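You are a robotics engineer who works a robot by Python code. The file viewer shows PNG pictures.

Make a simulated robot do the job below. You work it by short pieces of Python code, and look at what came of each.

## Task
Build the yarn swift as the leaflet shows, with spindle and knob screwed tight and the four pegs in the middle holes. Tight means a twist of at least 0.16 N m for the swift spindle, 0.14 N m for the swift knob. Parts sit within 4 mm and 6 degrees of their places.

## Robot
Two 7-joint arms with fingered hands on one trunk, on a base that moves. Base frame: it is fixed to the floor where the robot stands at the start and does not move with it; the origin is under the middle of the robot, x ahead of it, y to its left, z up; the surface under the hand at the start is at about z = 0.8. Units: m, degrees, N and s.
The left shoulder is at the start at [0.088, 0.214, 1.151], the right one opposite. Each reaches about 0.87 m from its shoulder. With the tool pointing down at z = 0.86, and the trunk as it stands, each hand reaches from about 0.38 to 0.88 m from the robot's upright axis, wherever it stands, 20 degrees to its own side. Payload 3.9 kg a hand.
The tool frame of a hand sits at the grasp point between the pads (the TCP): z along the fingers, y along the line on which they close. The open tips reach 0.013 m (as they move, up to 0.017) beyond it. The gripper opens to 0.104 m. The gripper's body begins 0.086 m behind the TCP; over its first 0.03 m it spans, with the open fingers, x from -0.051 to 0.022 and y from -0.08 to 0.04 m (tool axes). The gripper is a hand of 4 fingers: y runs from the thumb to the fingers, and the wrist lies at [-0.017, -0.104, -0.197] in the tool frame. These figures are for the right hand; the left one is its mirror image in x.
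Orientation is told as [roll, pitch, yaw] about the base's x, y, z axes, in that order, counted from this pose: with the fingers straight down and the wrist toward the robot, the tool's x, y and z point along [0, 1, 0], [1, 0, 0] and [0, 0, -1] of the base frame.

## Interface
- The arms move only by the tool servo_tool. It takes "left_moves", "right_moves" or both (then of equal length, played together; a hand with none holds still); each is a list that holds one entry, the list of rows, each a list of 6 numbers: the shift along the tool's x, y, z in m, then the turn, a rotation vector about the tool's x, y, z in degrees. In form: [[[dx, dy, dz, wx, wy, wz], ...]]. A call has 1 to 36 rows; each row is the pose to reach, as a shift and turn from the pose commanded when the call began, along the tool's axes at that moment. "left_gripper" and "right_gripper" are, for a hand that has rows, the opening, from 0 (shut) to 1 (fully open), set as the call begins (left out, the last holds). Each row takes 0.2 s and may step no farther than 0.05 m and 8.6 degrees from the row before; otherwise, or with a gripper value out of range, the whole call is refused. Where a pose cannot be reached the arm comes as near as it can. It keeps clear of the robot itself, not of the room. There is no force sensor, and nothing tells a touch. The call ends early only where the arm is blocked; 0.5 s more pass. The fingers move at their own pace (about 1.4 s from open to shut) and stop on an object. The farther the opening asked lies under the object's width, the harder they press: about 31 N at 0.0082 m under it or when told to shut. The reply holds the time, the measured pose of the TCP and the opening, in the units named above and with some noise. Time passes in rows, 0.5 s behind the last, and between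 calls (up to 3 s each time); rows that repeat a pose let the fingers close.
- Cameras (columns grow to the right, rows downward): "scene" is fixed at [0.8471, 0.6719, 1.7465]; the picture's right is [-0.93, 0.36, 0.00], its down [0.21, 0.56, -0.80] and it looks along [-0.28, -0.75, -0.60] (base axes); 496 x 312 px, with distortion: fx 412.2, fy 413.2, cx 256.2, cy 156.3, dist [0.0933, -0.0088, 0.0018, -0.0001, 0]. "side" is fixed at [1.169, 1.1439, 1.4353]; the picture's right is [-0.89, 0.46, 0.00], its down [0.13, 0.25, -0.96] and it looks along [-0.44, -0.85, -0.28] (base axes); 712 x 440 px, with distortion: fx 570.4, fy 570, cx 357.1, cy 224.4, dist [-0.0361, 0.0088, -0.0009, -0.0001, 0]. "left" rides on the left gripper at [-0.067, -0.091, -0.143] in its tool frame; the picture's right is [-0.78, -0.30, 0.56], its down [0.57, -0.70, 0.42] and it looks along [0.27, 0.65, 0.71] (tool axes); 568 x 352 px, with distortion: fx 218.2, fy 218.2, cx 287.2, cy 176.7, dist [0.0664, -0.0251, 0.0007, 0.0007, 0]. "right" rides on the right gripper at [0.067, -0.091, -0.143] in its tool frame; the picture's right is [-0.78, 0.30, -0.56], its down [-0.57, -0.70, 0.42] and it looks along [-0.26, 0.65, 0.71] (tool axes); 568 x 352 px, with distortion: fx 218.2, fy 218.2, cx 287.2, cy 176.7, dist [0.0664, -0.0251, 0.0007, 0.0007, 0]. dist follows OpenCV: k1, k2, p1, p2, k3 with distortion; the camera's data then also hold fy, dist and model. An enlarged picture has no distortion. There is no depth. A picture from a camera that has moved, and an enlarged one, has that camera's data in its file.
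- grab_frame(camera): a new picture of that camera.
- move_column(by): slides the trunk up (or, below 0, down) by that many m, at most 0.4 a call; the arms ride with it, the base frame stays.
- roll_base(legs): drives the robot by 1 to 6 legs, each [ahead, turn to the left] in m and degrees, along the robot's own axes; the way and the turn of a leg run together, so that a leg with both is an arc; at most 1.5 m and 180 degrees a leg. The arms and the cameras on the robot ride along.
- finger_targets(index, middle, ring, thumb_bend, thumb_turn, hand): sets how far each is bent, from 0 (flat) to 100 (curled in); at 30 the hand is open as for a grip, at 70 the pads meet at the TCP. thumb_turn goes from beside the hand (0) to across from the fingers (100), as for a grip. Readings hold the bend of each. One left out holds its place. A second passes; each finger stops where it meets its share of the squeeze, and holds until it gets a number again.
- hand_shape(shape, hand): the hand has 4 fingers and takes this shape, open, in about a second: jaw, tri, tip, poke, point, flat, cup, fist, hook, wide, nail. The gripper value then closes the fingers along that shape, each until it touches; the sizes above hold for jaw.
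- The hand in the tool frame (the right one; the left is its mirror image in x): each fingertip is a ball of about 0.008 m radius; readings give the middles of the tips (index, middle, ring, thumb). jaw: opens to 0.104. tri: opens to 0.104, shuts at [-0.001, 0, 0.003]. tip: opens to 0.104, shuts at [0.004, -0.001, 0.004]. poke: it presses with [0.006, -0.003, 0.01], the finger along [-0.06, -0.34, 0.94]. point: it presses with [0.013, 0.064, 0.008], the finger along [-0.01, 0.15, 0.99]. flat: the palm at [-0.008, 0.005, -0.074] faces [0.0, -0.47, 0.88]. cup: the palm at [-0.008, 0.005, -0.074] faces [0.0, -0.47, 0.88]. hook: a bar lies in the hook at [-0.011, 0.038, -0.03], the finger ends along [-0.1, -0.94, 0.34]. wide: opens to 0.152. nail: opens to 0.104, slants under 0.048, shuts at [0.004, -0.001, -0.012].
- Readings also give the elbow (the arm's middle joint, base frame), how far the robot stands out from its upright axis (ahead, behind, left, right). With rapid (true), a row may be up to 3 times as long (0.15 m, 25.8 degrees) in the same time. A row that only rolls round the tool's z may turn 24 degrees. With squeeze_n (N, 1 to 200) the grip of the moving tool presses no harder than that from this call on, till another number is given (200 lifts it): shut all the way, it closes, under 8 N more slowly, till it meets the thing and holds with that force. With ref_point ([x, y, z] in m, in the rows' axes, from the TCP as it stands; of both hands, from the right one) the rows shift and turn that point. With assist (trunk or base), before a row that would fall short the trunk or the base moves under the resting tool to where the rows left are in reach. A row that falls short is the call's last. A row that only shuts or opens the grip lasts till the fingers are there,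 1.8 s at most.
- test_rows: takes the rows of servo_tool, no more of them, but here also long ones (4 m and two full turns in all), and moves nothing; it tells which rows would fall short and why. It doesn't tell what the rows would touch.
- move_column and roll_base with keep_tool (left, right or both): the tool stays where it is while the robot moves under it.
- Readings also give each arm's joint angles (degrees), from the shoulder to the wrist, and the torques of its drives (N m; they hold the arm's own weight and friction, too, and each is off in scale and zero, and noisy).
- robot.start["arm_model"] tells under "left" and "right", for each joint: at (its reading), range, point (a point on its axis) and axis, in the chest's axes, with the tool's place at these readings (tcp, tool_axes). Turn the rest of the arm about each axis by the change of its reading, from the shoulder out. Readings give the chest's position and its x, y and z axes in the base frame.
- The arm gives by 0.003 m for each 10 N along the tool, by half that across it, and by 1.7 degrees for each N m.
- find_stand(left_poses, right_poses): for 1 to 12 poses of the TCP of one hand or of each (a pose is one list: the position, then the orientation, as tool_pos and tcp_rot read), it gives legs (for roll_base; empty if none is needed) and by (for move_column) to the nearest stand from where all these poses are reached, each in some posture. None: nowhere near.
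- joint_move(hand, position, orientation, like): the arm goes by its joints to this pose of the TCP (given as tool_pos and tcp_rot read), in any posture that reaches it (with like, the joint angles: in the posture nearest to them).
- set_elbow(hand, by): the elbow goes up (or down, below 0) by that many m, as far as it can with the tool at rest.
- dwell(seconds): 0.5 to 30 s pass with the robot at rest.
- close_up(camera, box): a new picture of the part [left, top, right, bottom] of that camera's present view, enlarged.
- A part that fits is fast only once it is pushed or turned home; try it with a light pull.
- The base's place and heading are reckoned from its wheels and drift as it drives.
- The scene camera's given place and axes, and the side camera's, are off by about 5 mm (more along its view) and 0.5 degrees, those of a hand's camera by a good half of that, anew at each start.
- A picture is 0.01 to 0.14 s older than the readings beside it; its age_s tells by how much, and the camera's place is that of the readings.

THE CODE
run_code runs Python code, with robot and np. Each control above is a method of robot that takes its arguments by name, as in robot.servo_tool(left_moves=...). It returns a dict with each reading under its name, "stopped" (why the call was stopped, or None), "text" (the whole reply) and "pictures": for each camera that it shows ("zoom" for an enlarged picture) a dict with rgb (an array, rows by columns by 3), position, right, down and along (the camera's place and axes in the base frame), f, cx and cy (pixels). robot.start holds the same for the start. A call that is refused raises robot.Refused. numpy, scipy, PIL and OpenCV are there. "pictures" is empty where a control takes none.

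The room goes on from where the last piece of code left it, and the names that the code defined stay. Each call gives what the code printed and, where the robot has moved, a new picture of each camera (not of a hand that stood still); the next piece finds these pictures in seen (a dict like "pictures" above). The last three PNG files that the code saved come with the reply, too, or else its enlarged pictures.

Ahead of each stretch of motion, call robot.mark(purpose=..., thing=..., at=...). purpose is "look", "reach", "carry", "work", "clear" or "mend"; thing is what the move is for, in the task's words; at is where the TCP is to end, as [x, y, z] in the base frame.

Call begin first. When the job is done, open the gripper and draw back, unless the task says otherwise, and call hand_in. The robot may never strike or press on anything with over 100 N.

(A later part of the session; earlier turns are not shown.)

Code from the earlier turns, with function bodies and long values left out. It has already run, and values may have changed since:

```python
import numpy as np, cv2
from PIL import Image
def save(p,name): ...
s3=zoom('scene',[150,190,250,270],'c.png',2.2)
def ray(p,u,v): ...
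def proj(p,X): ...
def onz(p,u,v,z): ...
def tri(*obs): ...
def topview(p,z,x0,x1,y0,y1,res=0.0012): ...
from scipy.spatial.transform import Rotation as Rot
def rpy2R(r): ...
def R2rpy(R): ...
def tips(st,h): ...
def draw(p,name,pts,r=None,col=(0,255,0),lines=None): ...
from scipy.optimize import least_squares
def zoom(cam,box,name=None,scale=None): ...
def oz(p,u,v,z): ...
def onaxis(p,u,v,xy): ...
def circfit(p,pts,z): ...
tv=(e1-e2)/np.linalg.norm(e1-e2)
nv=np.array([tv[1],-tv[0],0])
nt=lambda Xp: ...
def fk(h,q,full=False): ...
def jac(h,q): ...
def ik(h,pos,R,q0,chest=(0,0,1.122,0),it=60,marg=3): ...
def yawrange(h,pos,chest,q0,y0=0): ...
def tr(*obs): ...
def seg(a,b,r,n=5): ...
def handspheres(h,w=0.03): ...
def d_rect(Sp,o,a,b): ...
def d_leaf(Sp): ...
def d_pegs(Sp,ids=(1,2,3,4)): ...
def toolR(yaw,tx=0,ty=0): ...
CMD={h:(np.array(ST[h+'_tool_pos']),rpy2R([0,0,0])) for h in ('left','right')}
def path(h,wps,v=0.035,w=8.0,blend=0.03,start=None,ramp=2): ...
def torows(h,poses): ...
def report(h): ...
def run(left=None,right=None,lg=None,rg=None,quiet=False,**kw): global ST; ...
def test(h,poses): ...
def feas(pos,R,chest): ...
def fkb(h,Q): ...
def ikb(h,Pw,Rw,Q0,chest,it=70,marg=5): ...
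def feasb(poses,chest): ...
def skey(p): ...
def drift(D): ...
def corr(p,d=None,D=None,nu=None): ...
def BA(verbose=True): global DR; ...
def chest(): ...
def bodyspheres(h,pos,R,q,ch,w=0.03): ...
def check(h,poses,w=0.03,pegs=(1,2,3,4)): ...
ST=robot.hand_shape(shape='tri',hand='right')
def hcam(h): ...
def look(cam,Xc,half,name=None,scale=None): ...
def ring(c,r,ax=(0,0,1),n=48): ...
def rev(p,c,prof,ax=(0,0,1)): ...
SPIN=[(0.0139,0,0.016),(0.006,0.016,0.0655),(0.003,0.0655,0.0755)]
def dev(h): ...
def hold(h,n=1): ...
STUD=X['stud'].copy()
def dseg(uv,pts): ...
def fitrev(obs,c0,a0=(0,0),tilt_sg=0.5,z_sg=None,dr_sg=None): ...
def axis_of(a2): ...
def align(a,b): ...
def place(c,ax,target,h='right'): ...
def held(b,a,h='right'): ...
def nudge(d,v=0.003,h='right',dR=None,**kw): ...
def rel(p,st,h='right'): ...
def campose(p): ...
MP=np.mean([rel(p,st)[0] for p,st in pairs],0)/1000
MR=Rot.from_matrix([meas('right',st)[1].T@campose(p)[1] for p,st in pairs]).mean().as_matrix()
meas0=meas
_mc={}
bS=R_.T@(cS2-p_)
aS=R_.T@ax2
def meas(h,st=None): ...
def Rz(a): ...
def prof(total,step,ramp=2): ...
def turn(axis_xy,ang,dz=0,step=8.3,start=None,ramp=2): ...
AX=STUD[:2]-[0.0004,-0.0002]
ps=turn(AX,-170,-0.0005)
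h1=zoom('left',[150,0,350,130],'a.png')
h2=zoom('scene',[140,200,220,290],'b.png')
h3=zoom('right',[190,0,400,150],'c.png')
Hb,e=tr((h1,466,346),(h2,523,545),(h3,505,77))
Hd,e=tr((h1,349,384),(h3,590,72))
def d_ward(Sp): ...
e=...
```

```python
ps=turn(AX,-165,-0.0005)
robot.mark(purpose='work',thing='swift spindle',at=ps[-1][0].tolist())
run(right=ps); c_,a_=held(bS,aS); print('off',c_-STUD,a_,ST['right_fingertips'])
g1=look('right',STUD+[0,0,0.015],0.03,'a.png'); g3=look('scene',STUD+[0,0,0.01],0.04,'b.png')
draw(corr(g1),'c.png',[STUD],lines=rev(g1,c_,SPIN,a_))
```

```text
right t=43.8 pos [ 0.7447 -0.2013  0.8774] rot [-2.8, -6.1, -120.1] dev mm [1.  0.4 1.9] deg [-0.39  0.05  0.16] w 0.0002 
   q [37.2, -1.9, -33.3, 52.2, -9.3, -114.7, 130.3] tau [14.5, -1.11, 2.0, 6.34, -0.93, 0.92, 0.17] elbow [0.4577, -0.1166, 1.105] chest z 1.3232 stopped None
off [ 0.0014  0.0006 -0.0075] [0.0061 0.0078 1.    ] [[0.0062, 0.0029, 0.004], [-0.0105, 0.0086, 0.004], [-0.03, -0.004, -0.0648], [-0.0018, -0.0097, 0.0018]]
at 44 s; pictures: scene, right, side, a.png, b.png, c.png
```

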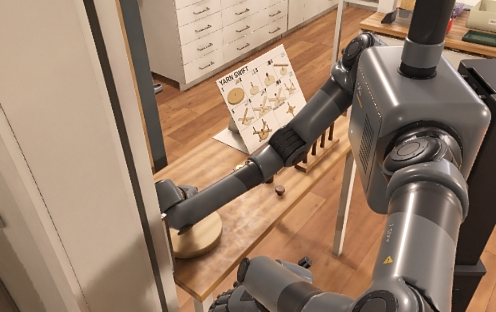

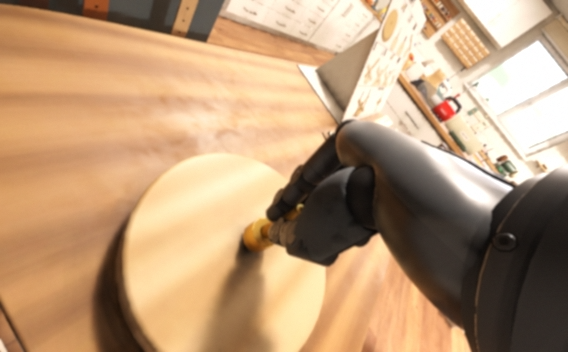

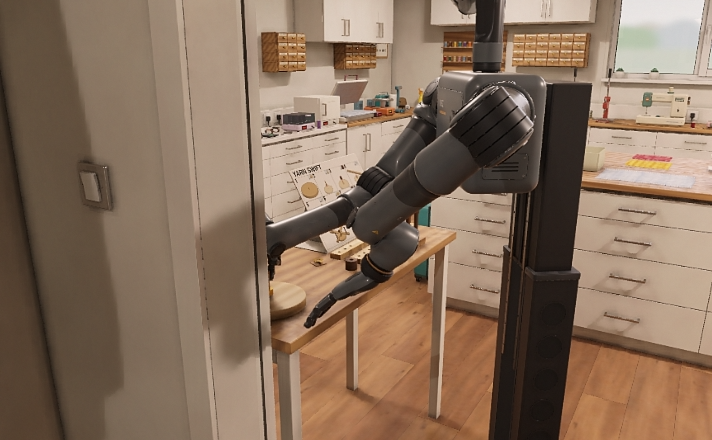

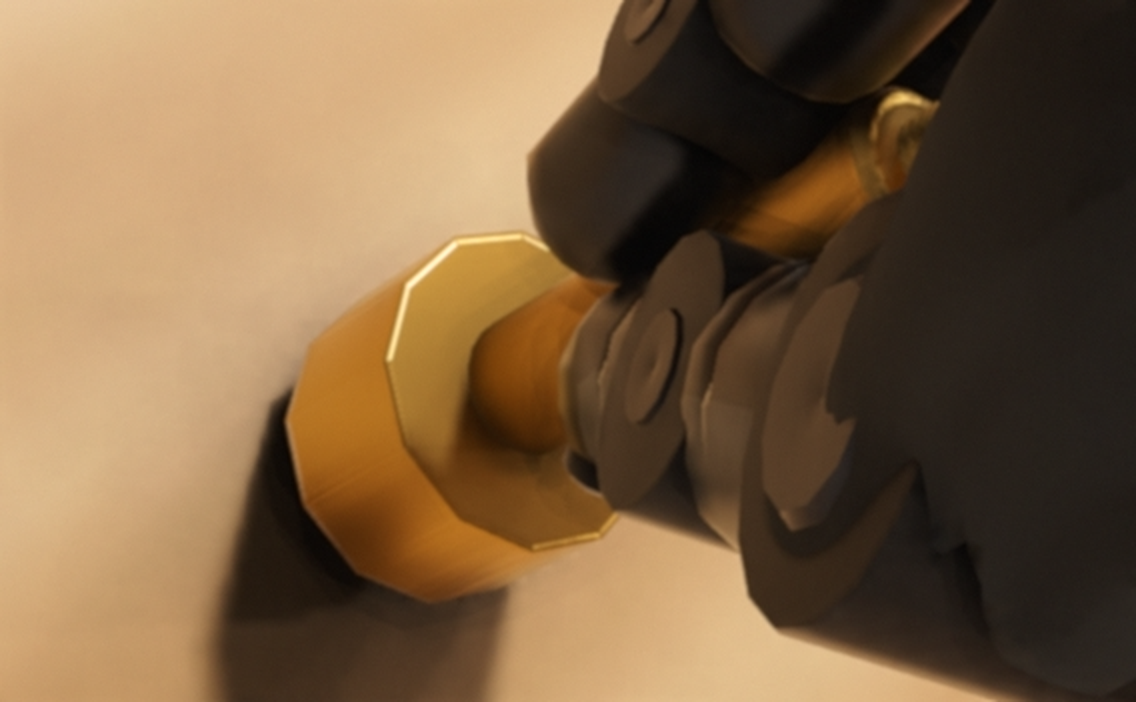

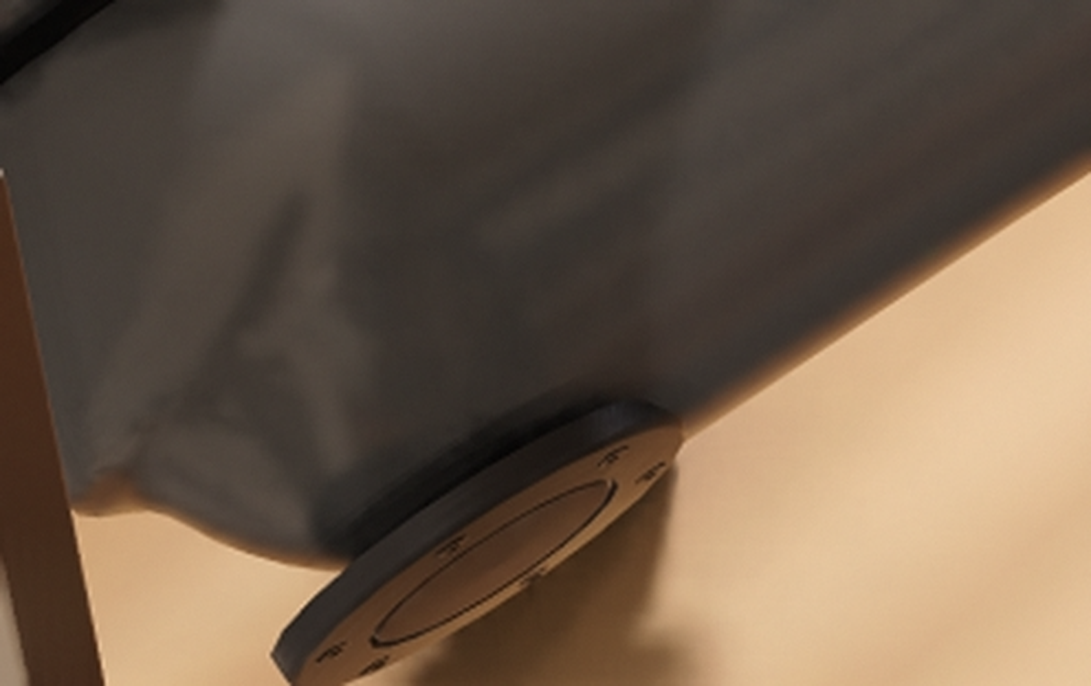

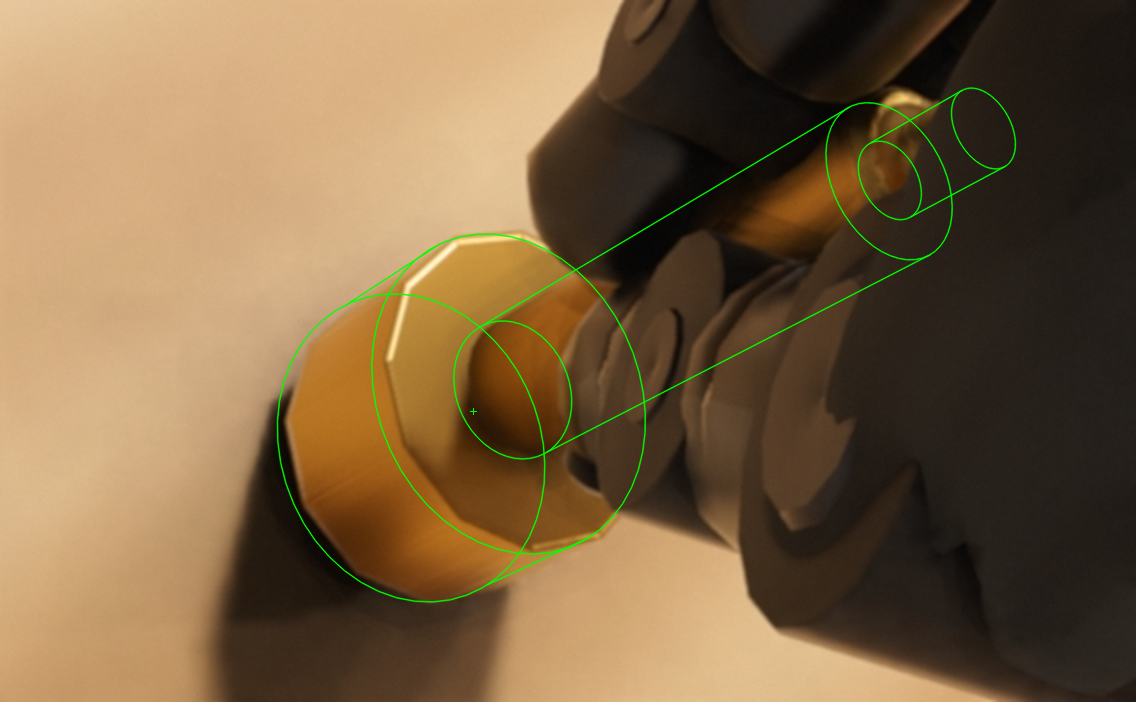

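```python
def rollrows(pos,y0,y1,step,ramp=2):
    return [(np.array(pos),toolR(y0+(y1-y0)*s)) for s in prof(y1-y0,step,ramp)]
AXc=np.r_[STUD[:2]-[0.0003,0.0],0]
robot.mark(purpose='reach',thing='swift spindle',at=(AXc+[0,0,0.8425]).tolist())
run(right=hold('right'),rg=0.46,quiet=True)
g1=look('right',STUD+[0,0,0.03],0.04,'c.png')
ps=path('right',[(AXc+[0,0,0.872],toolR(-108))],w=7,ramp=1)
ps+=[(AXc+[0,0,0.872],toolR(y)) for y in np.r_[-94,np.linspace(-74,84,9),96]]
ps+=[(AXc+[0,0,z_],toolR(y)) for y,z_ in [(104,0.864),(112,0.854),(118,0.846),(120,0.8425)]]
test('right',ps)
```

```text
right hand would fall short: row 12, 13, 14, 15, 16, 17, 18 (row 12: joint 7 at its end (1 is at the shoulder); short by 0.002 m and 129.0 degrees; another posture of the arm reaches the last pose; with assist the robot looks for a place from which the rows are in reach)
right fingertips at the last pose, as now bent (base frame): [[0.716, -0.179, 0.838], [0.734, -0.168, 0.838], [0.77, -0.193, 0.897], [0.757, -0.229, 0.839]]
at 45 s; pictures: scene, right, side, c.png
```

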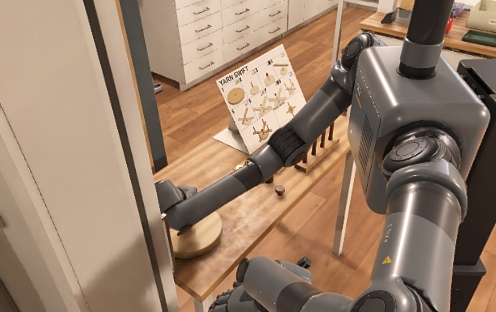

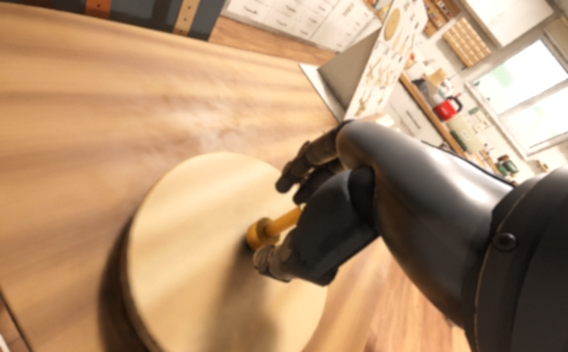

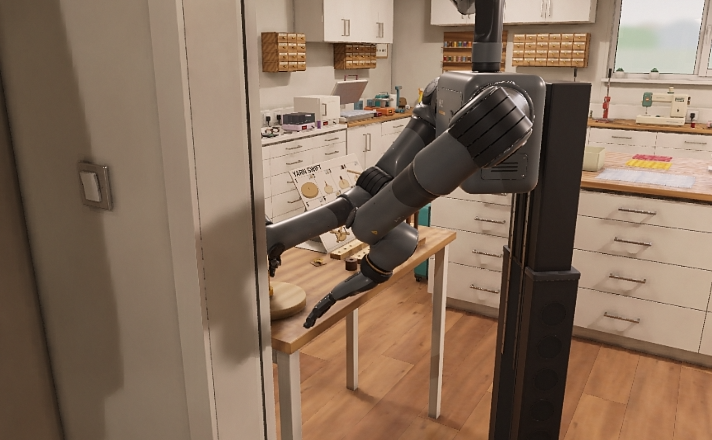

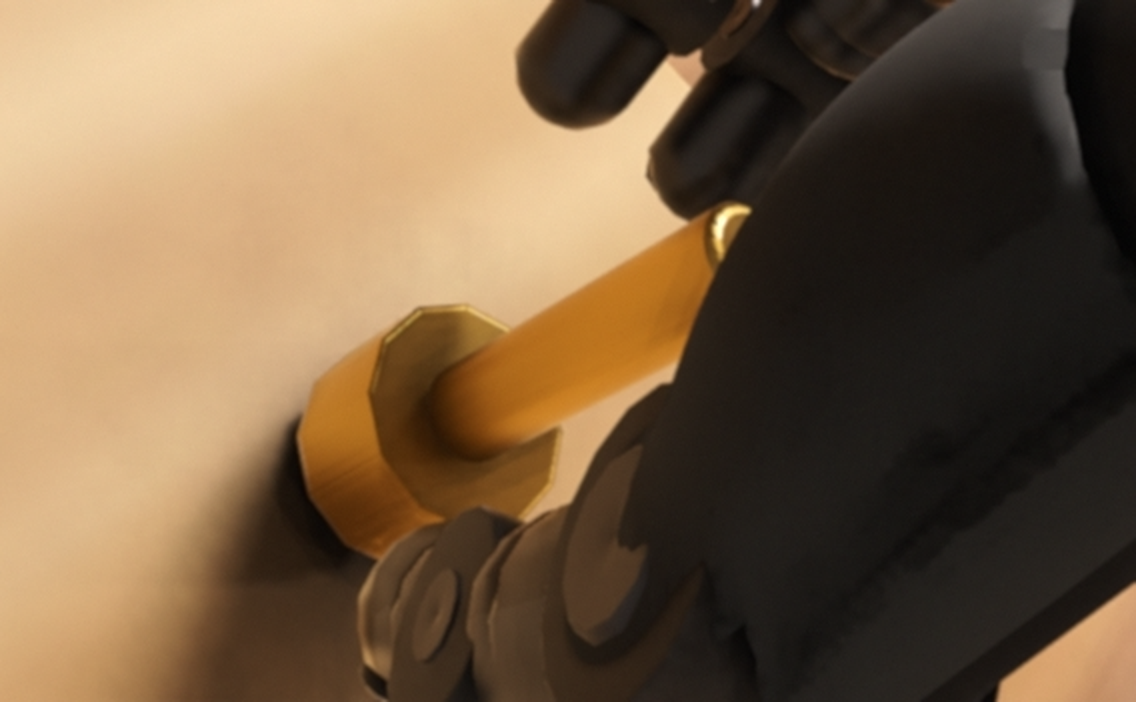

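```python
def torows(h,poses):
    p0,Rr=CMD[h]; out=[]; prev=np.zeros(3)
    for p,R in poses:
        rv=Rot.from_matrix(Rr.T@R).as_rotvec(degrees=True); n=np.linalg.norm(rv)
        if n>1e-6:
            alt=rv*(1-360/n)
            if np.linalg.norm(alt-prev)<np.linalg.norm(rv-prev): rv=alt
        prev=rv; out.append([float(x) for x in np.r_[Rr.T@(p-p0),rv]])
    return out
print(np.round(torows('right',ps),3)); test('right',ps)
obs=[(g1,'ring',0.014,0.016,[(381,337),(369,391),(379,450),(417,307),(468,304),(561,428),(555,480)],2),(g1,'ring',0.014,0,[(313,384),(297,438),(309,497),(345,545)],2),(g1,'sil',0.006,0,[(470,358),(600,272),(700,215),(530,438),(660,368)],2)]
fitrev(obs,np.r_[STUD[:2],0.829],tilt_sg=0.01)
```

```text
[[  -0.001    0.       0.001    1.342    0.879   -3.096]
 [  -0.003    0.001    0.003    4.027    2.637   -9.289]
 [  -0.003    0.001    0.004    5.369    3.516  -12.386]
 [  -0.003    0.001    0.004    4.934    4.172  -26.371]
 [  -0.003    0.001    0.004    4.212    5.059  -46.349]
 [  -0.003    0.001    0.004    3.378    5.872  -66.077]
 [  -0.003    0.001    0.004    2.414    6.62   -85.802]
 [  -0.003    0.001    0.004    1.307    7.294 -105.524]
 [  -0.003    0.001    0.004    0.039    7.886 -125.243]
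 [  -0.003    0.001    0.004   -1.416    8.382 -144.956]
 [  -0.003    0.001    0.004   -3.097    8.762 -164.66 ]
 [  -0.003    0.001    0.004   -5.059    8.999 -184.353]
 [  -0.003    0.001    0.004   -7.384    9.049 -204.026]
 [  -0.003    0.001    0.004   -9.028    8.96  -215.966]
 [  -0.003    0.001    0.012  -10.246    8.839 -223.917]
 [  -0.002   -0.       0.022  -11.58     8.657 -231.86 ]
 [  -0.002   -0.001    0.03   -12.669    8.476 -237.811]
 [  -0.002   -0.002    0.033  -13.051    8.405 -239.793]]
every row is in reach
right fingertips at the last pose, as now bent (base frame): [[0.716, -0.179, 0.838], [0.734, -0.168, 0.838], [0.77, -0.193, 0.897], [0.757, -0.229, 0.839]]
fit [ 0.741  -0.2006  0.8314] axis [-0.0008 -0.0076  1.    ] tilt 0.4 dr -0.00 rms 0.66 sd mm [0.63 0.34 0.92] deg [0.4 0.3]
at 45 s; pictures: scene, side
```

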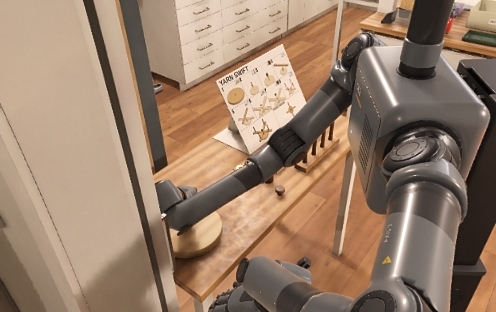

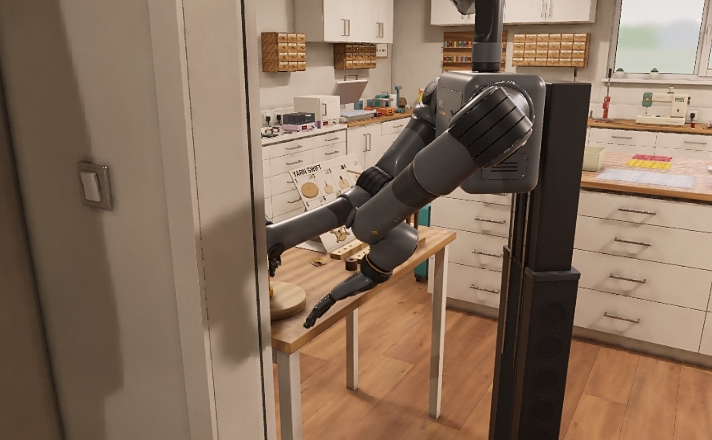

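```python
try:
    run(right=ps)
except robot.Refused as e:
    print('refused',e); run(right=ps[:3],quiet=True); run(right=ps[3:])
print(tips(ST,'right'))
g1=look('right',STUD+[0,0,0.005],0.04,'a.png'); g3=look('scene',STUD+[0,0,0.01],0.05,'b.png')
```

```text
right t=49.5 pos [ 0.7404 -0.2018  0.8437] rot [0.1, -0.2, 120.0] dev mm [ 0.6 -0.4  1.2] deg [0.12 0.23 0.05] w 0.0475 
   q [58.2, 22.8, -64.9, 39.8, 102.8, -88.3, -121.6] tau [17.94, 4.78, 4.54, 2.07, -0.24, -0.44, 0.06] elbow [0.4974, -0.2293, 1.1987] chest z 1.3233 stopped None
[[ 0.7163 -0.1783  0.8405]
 [ 0.7347 -0.168   0.8395]
 [ 0.7703 -0.1922  0.8979]
 [ 0.757  -0.2291  0.8404]]
at 50 s; pictures: scene, right, side, a.png, b.png
```

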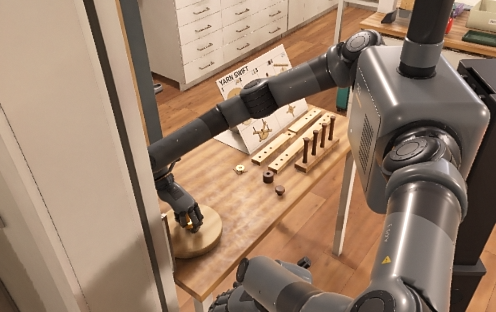

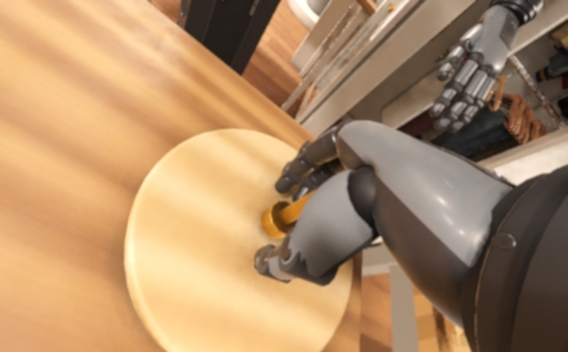

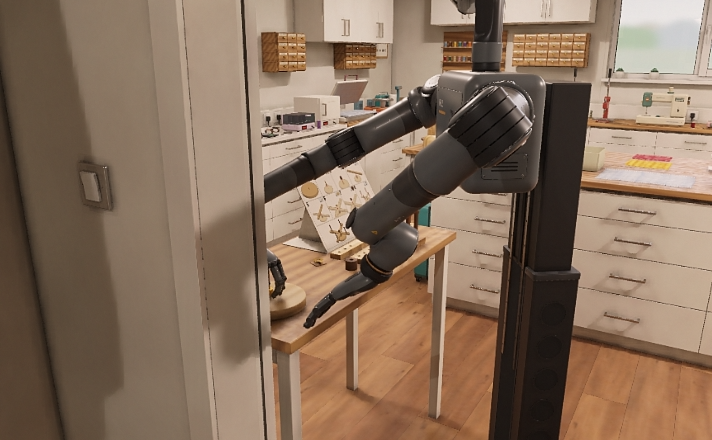

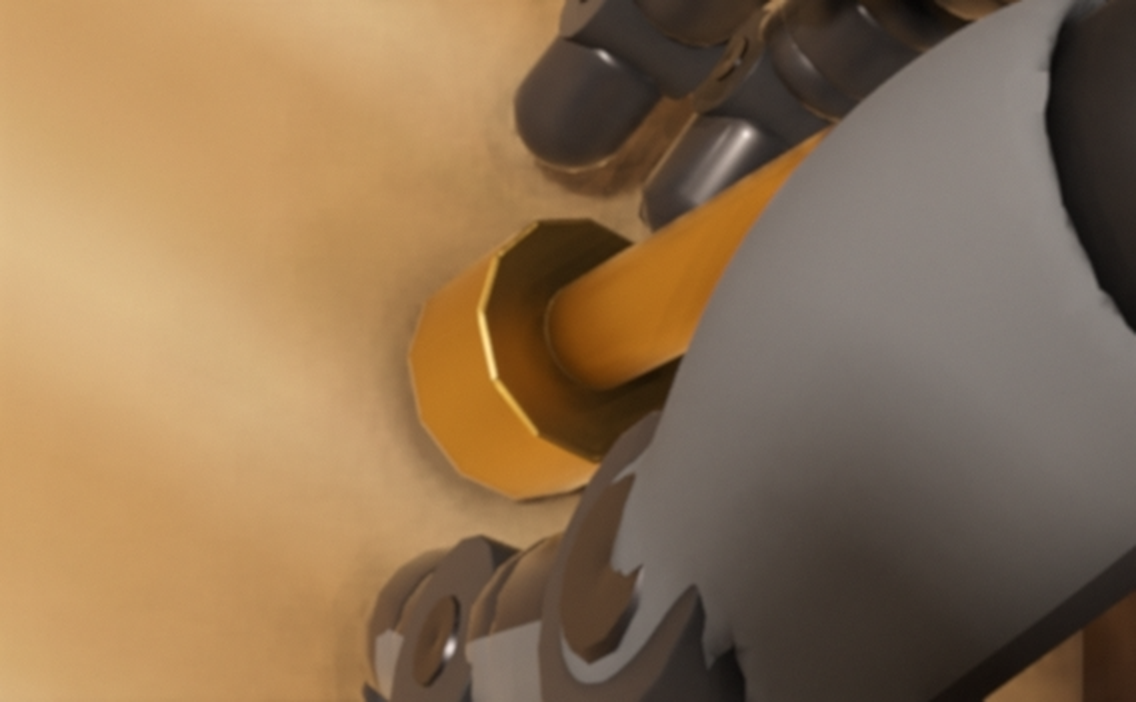

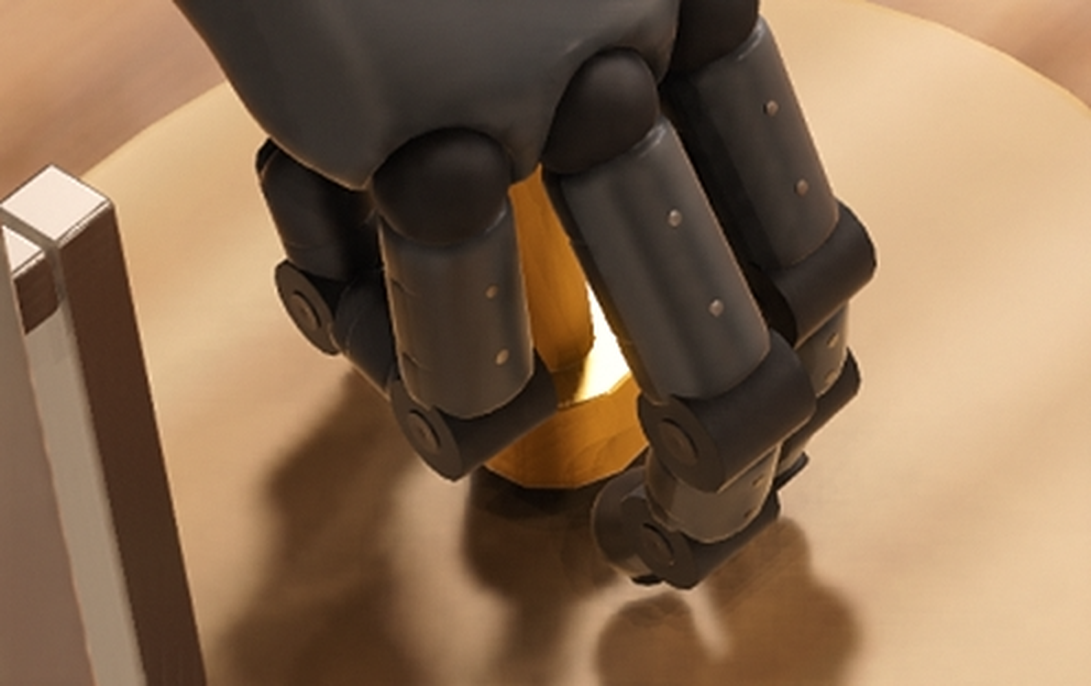

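```python
def collar_z(p,pts,r=0.014):
    f=lambda z:dseg(proj(corr(p),ring(np.r_[STUD[:2],z[0]],r,n=96)),np.array(pts,float))
    return least_squares(f,[0.829],x_scale=.001).x[0].round(4)
print('collar bottom',collar_z(g3,[(517,486),(579,487),(486,464),(628,467)]),collar_z(g1,[(422,307),(408,358),(419,421),(462,475),(518,499)]))
gS0=g3
CMD0=CMD['right'][0].copy()
robot.mark(purpose='work',thing='swift spindle',at=CMD0.tolist())
run(right=hold('right'),rg=0.1,squeeze_n=14); print(ST['right_fingertips'])
g1=look('right',STUD+[0,0,0.005],0.035,'a.png')
run(right=rollrows(CMD0,120,-120,17)); print(ST['right_fingertips'])
g2=look('right',STUD+[0,0,0.005],0.035,'b.png')
```

```text
collar bottom 0.8298 0.8298
right t=51.0 pos [ 0.7404 -0.2016  0.8435] rot [0.1, -0.1, 119.9] dev mm [ 0.6 -0.2  1. ] deg [ 0.03  0.22 -0.04] w 0.0201 
   q [58.2, 22.8, -64.9, 39.7, 102.7, -88.3, -121.5] tau [18.29, 4.49, 5.33, 2.2, -0.18, -0.34, 0.07] elbow [0.4974, -0.2293, 1.1987] chest z 1.3233 stopped None
[[0.0074, 0.0169, 0.004], [-0.011, 0.0156, 0.004], [-0.0303, -0.0069, -0.0592], [-0.0009, -0.0195, 0.002]]
right t=54.9 pos [ 0.7422 -0.2018  0.8425] rot [0.4, 0.2, -120.2] dev mm [ 2.4 -0.3  0. ] deg [-0.06 -0.45 -0.2 ] w 0.019 
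   q [31.4, -2.4, -29.6, 55.4, -12.9, -106.8, 130.7] tau [14.17, -1.54, 2.07, 6.73, -1.73, -0.52, 0.16] elbow [0.4342, -0.1151, 1.0866] chest z 1.3215 stopped None
[[0.0084, 0.0172, 0.0035], [-0.0111, 0.0135, 0.0027], [-0.0311, -0.0047, -0.0639], [0.0013, -0.0194, 0.0014]]
at 55 s; pictures: scene, right, side, a.png, b.png
```

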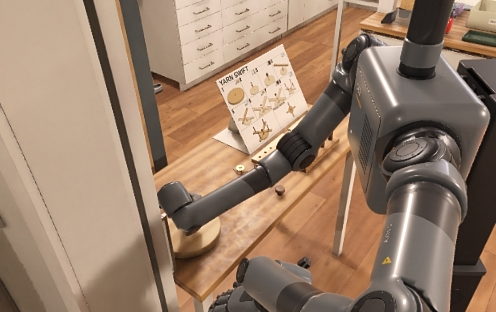

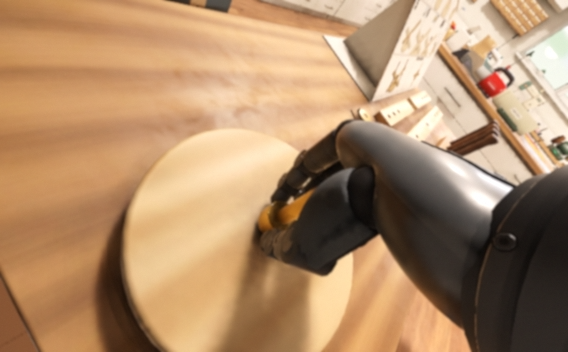

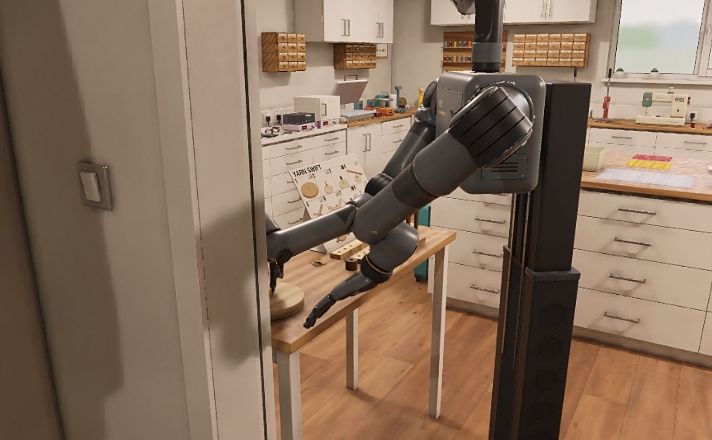

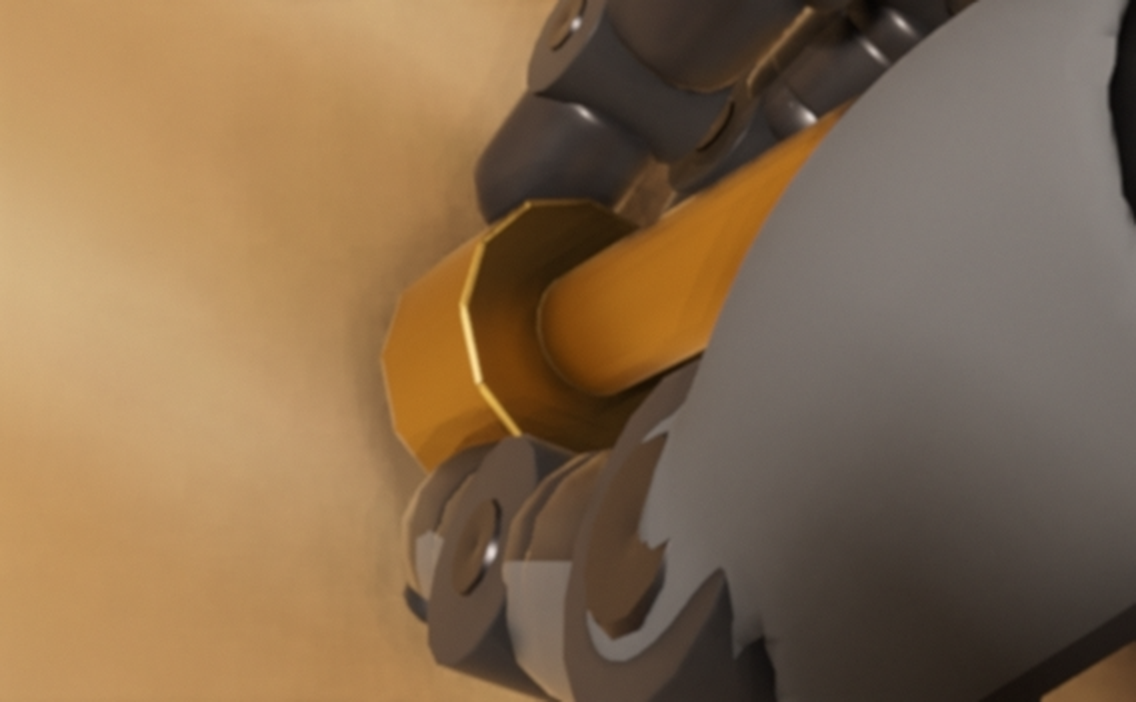

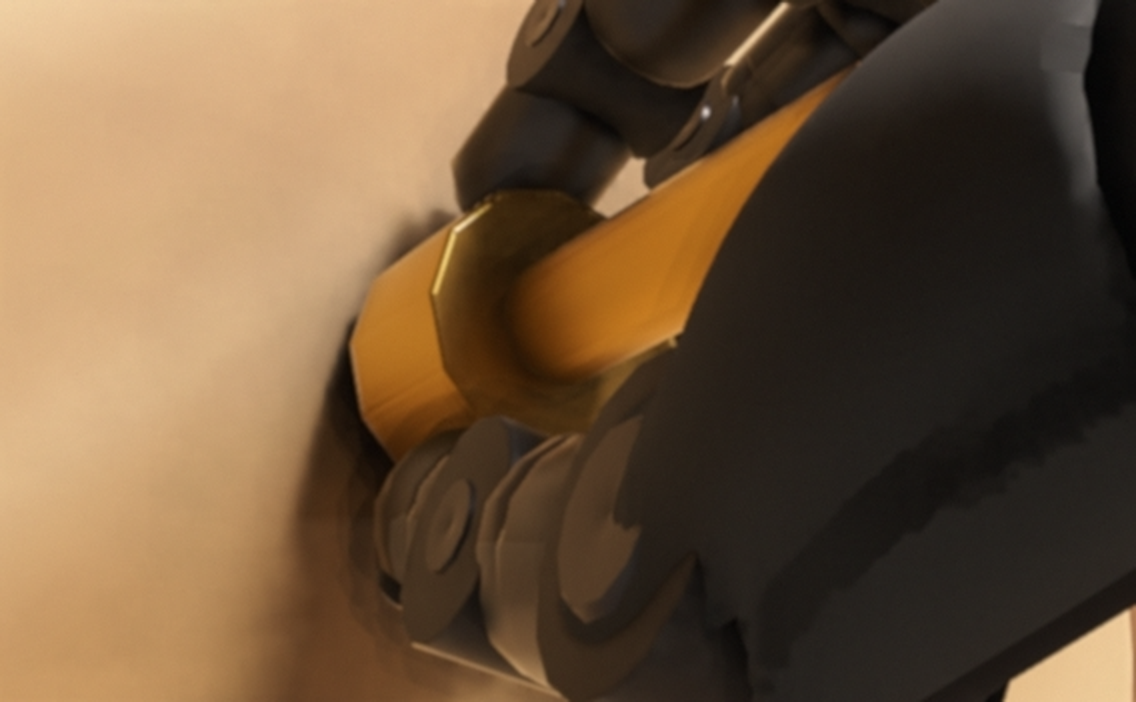

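```python
robot.mark(purpose='work',thing='swift spindle',at=CMD0.tolist())
run(right=hold('right'),rg=0.42,quiet=True)
g2=look('right',STUD+[0,0,0.005],0.04,'c.png')
run(right=rollrows(CMD0,-120,120,23.5))
g1=look('right',STUD+[0,0,0.005],0.04,'a.png'); g3=look('scene',STUD+[0,0,0.01],0.05,'b.png')
```

```text
right t=59.7 pos [ 0.7409 -0.2032  0.841 ] rot [0.1, -0.1, 119.8] dev mm [ 1.1 -1.8 -1.5] deg [ 0.07  0.1  -0.24] w 0.044 
   q [58.6, 23.5, -66.4, 40.3, 104.4, -87.6, -121.5] tau [17.37, 4.49, 5.11, 2.0, 0.03, -0.28, 0.08] elbow [0.4965, -0.2331, 1.1983] chest z 1.3211 stopped None
at 60 s; pictures: scene, right, side, c.png, a.png, b.png
```

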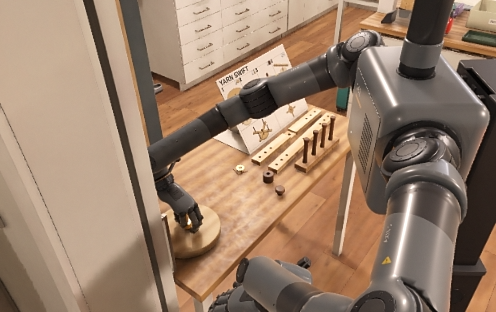

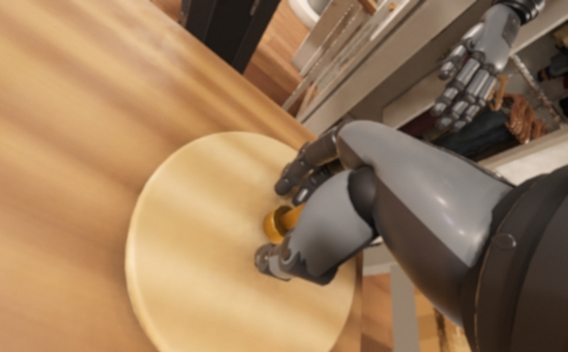

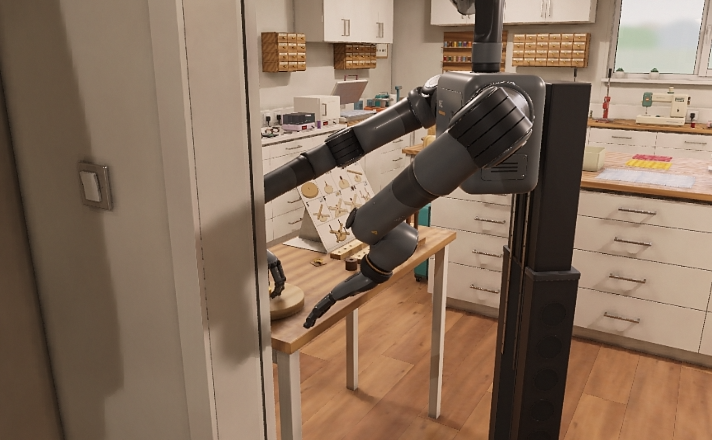

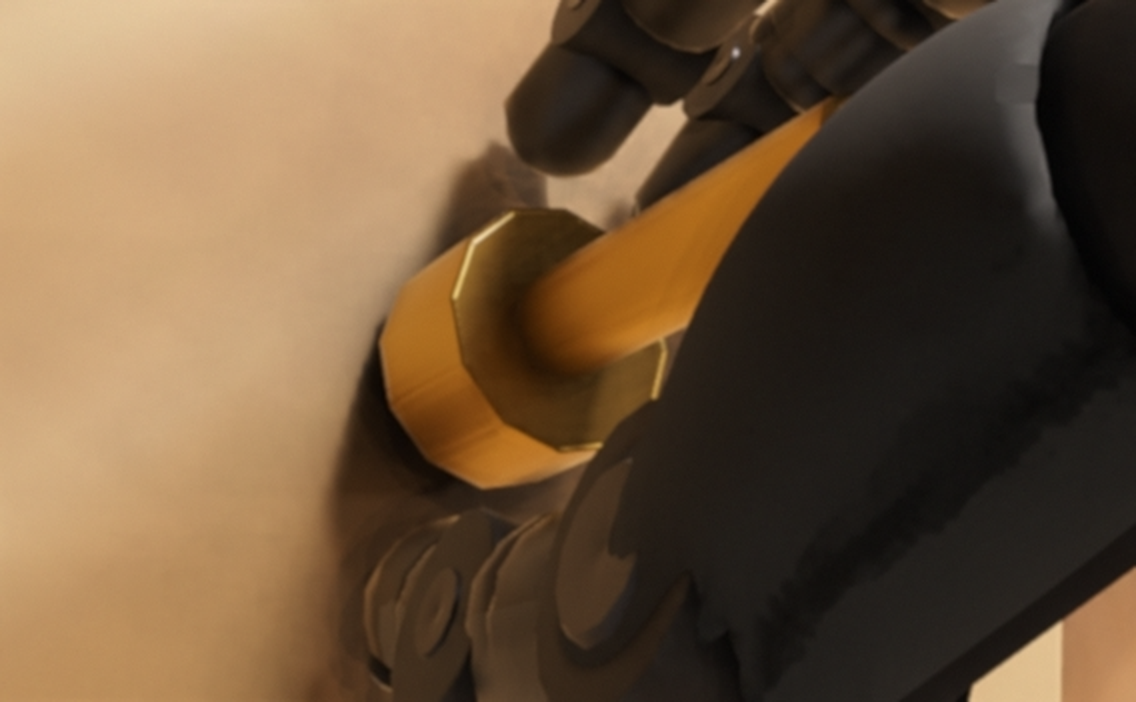

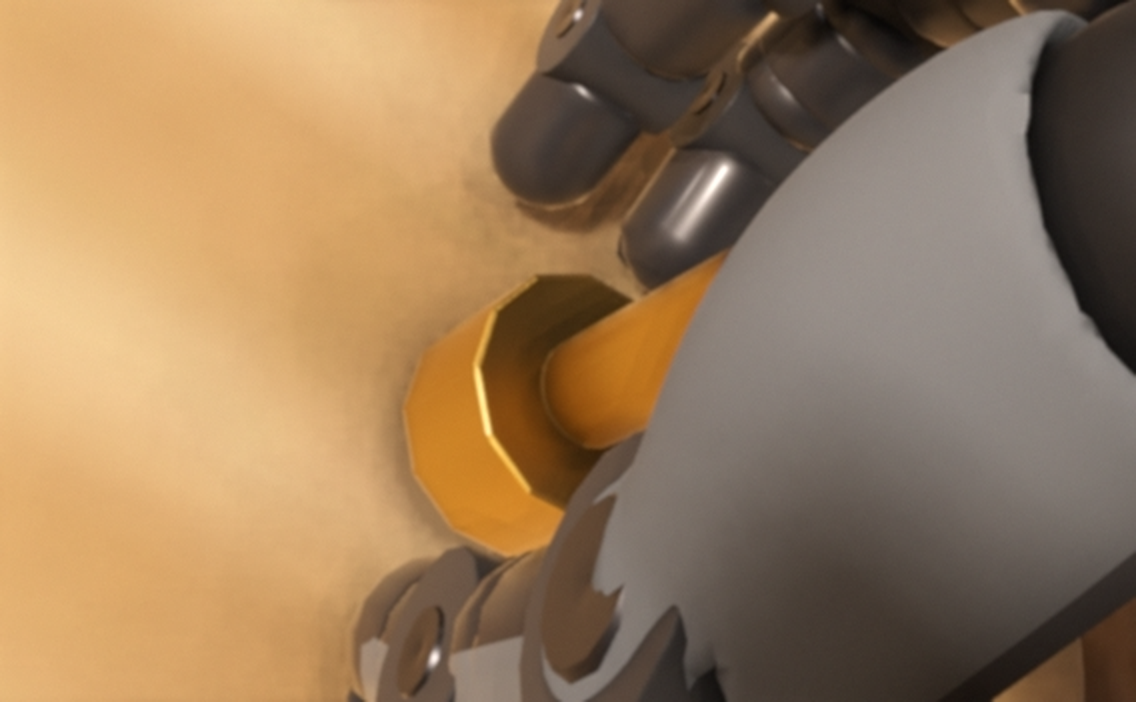

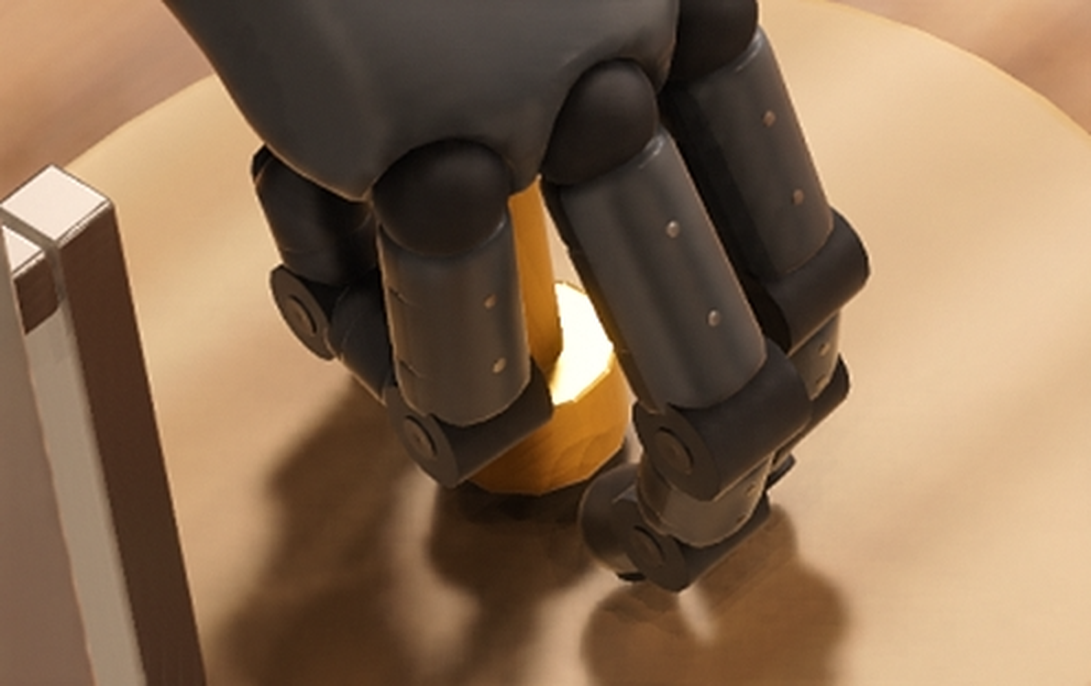

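```python
print('after the gripped stroke'); fitrev([(g2,'ring',0.014,0.016,[(470,240),(452,301),(463,367),(505,423),(559,450),(513,210),(563,209),(665,339),(657,398)],2),(g2,'ring',0.014,0,[(402,286),(379,339),(389,404),(429,461),(484,489)],2),(g2,'sil',0.006,0,[(560,262),(700,176),(820,104),(620,358),(680,331)],2)],np.r_[STUD[:2],0.829],tilt_sg=0.003,z_sg=0.0005)
print('now'); cN,aN=fitrev([(g1,'ring',0.014,0.016,[(493,309),(475,364),(487,433),(527,492),(536,275),(588,275)],2),(g1,'ring',0.014,0,[(420,359),(403,411),(413,473),(454,530),(509,557)],2),(g1,'sil',0.006,0,[(580,333),(650,291),(720,251),(615,444),(640,433)],2),(g3,'ring',0.014,0,[(478,489),(538,495),(589,479),(623,443)]),(g3,'ring',0.014,0.016,[(577,401),(611,368),(562,281)])],np.r_[STUD[:2],0.829],tilt_sg=0.01)
s3c=zoom('scene',[150,190,250,270],'a.png')
draw(corr(s3c),'b.png',None,lines=[ring(np.r_[STUD[:2],0.8243],0.1),ring(np.r_[STUD[:2],0.8003],0.1)])
```

```text
after the gripped stroke
fit [ 0.7437 -0.2033  0.8295] axis [-0.0002 -0.0019  1.    ] tilt 0.1 dr 0.00 rms 0.64 sd mm [0.3  0.17 0.46] deg [0.2 0.2]
now
fit [ 0.7446 -0.2041  0.8273] axis [-0.0024  0.005   1.    ] tilt 0.3 dr 0.00 rms 1.10 sd mm [0.14 0.15 0.13] deg [0.3 0.4]
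at 60 s; pictures: a.png, b.png
```

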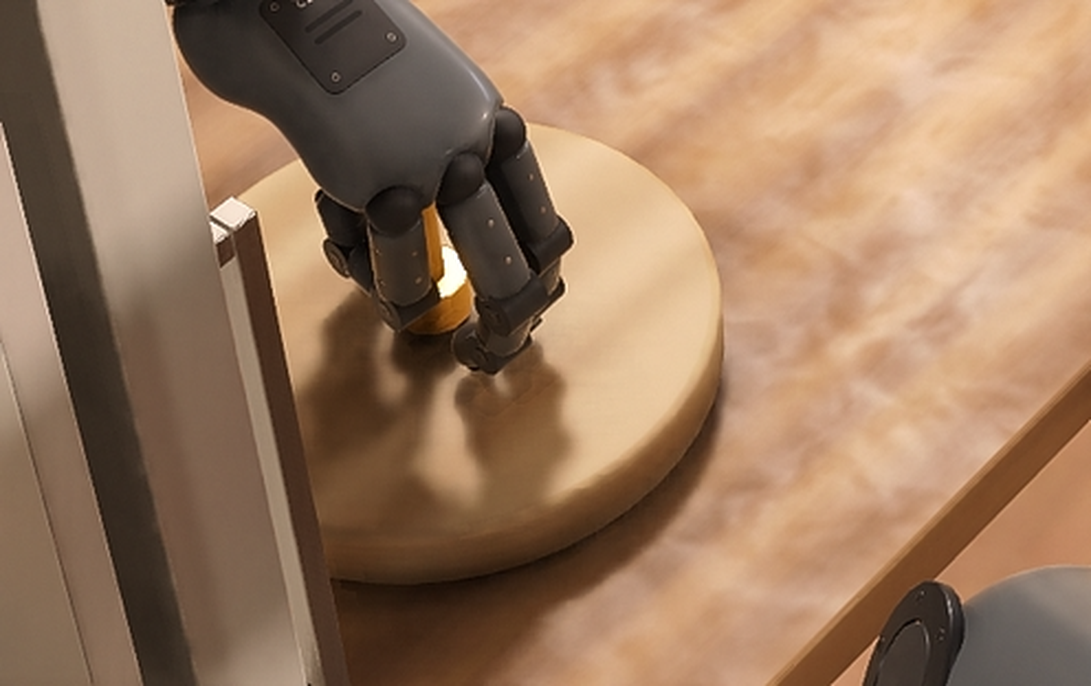

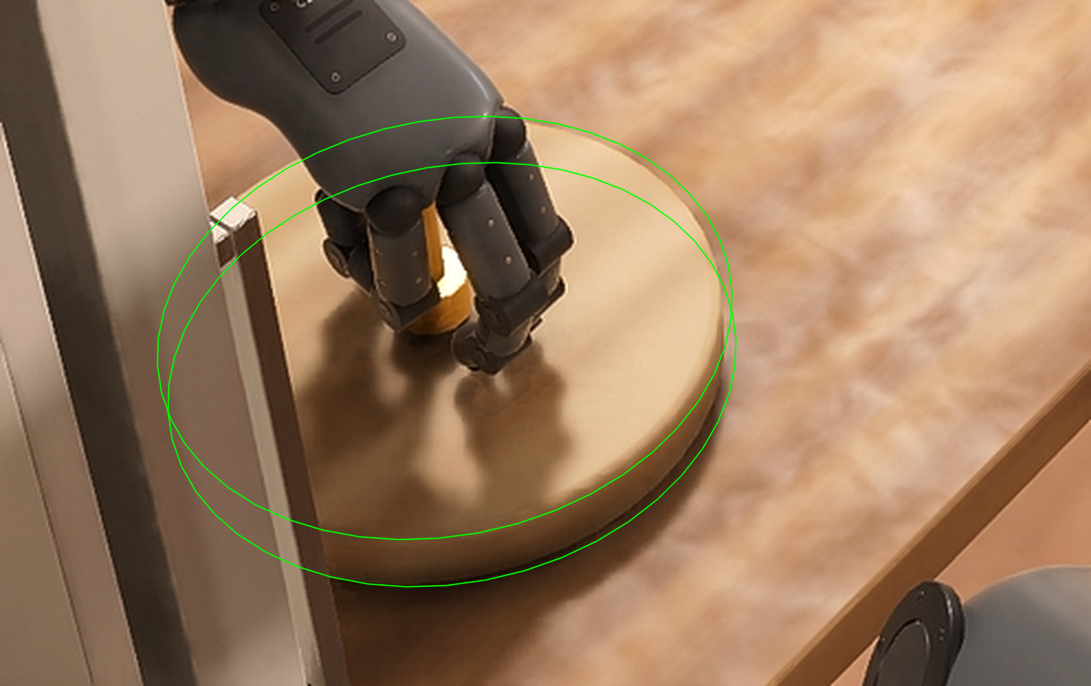

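```python
from scipy.ndimage import map_coordinates, gaussian_filter
def edges(p,curve,rad=5,minstr=3):
    """strongest edge across a projected 3D curve; returns points in the scaled picture"""
    s=p['scale']; im=gaussian_filter(p['rgb'].astype(float),(0.8,0.8,0)); uv=(proj(corr(p),curve)+.5)/s-.5
    tg=np.gradient(uv,axis=0); tg/=np.linalg.norm(tg,axis=1)[:,None]; nm=np.c_[-tg[:,1],tg[:,0]]; ts=np.arange(-rad,rad+.01,0.25); out=[]
    for q,n,t_ in zip(uv,nm,tg):
        if not(3<q[0]<im.shape[1]-3 and 3<q[1]<im.shape[0]-3): continue
        pr=0
        for k in(-1.5,0,1.5):
            xy=q+ts[:,None]*n+k*t_; pr=pr+np.stack([map_coordinates(im[...,c],[xy[:,1],xy[:,0]],order=3,mode='nearest',prefilter=False) for c in range(3)],1)/3
        g=np.linalg.norm(np.gradient(pr,0.25,axis=0),axis=1); i=g.argmax()
        if g[i]>minstr and 0<i<len(ts)-1: out.append((q+ts[i]*n+.5)*s-.5)
    return np.array(out)
def arc(c,r,a0,a1,n=20):
    th=np.radians(np.linspace(a0,a1,n)); return np.array(c)+r*np.c_[np.cos(th),np.sin(th),0*th]
def discfit(p,c0,far=(195,255),near=(85,150),name=None):
    c=np.array(c0[:2],float)
    for rad in (5,2.5):
        E1=edges(p,arc([*c,0.8237],0.0995,*far),rad); E2=edges(p,arc([*c,0.8005],0.0995,*near),rad)
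        f=lambda x:np.r_[dseg(proj(corr(p),ring([*x,0.8237],0.0995,n=200)),E1),dseg(proj(corr(p),ring([*x,0.8005],0.0995,n=200)),E2)]
        s=least_squares(f,c,x_scale=.001,loss='soft_l1'); c=s.x
    if name:
        draw(corr(p),name,None); im=np.array(Image.open(name))
        for q in np.r_[E1,E2]: cv2.circle(im,tuple(np.round(q).astype(int).tolist()),2,(0,255,0),-1)
        save(im,name)
    return c,np.sqrt((s.fun**2).mean()).round(2)
d0=discfit(s3,STUD); d1=discfit(s3c,STUD+[0.004,-0.002,0],name='a.png'); print(d0,d1)
STUD0=STUD.copy(); DISC_OFF=STUD0[:2]-d0[0]
STUD=np.r_[d1[0]+DISC_OFF,STUD0[2]]; print(STUD)
print('collar bottom',collar_z(g3,[(478,489),(538,495),(589,479),(623,443)]),collar_z(g3,[(577,401),(611,368),(562,281)])-0.016)
```

```text
(array([ 0.7406, -0.2016]), np.float64(0.56)) (array([ 0.7442, -0.2032]), np.float64(0.61))
[ 0.7437 -0.203   0.8361]
collar bottom 0.8284 0.8286
at 60 s; pictures: a.png
```

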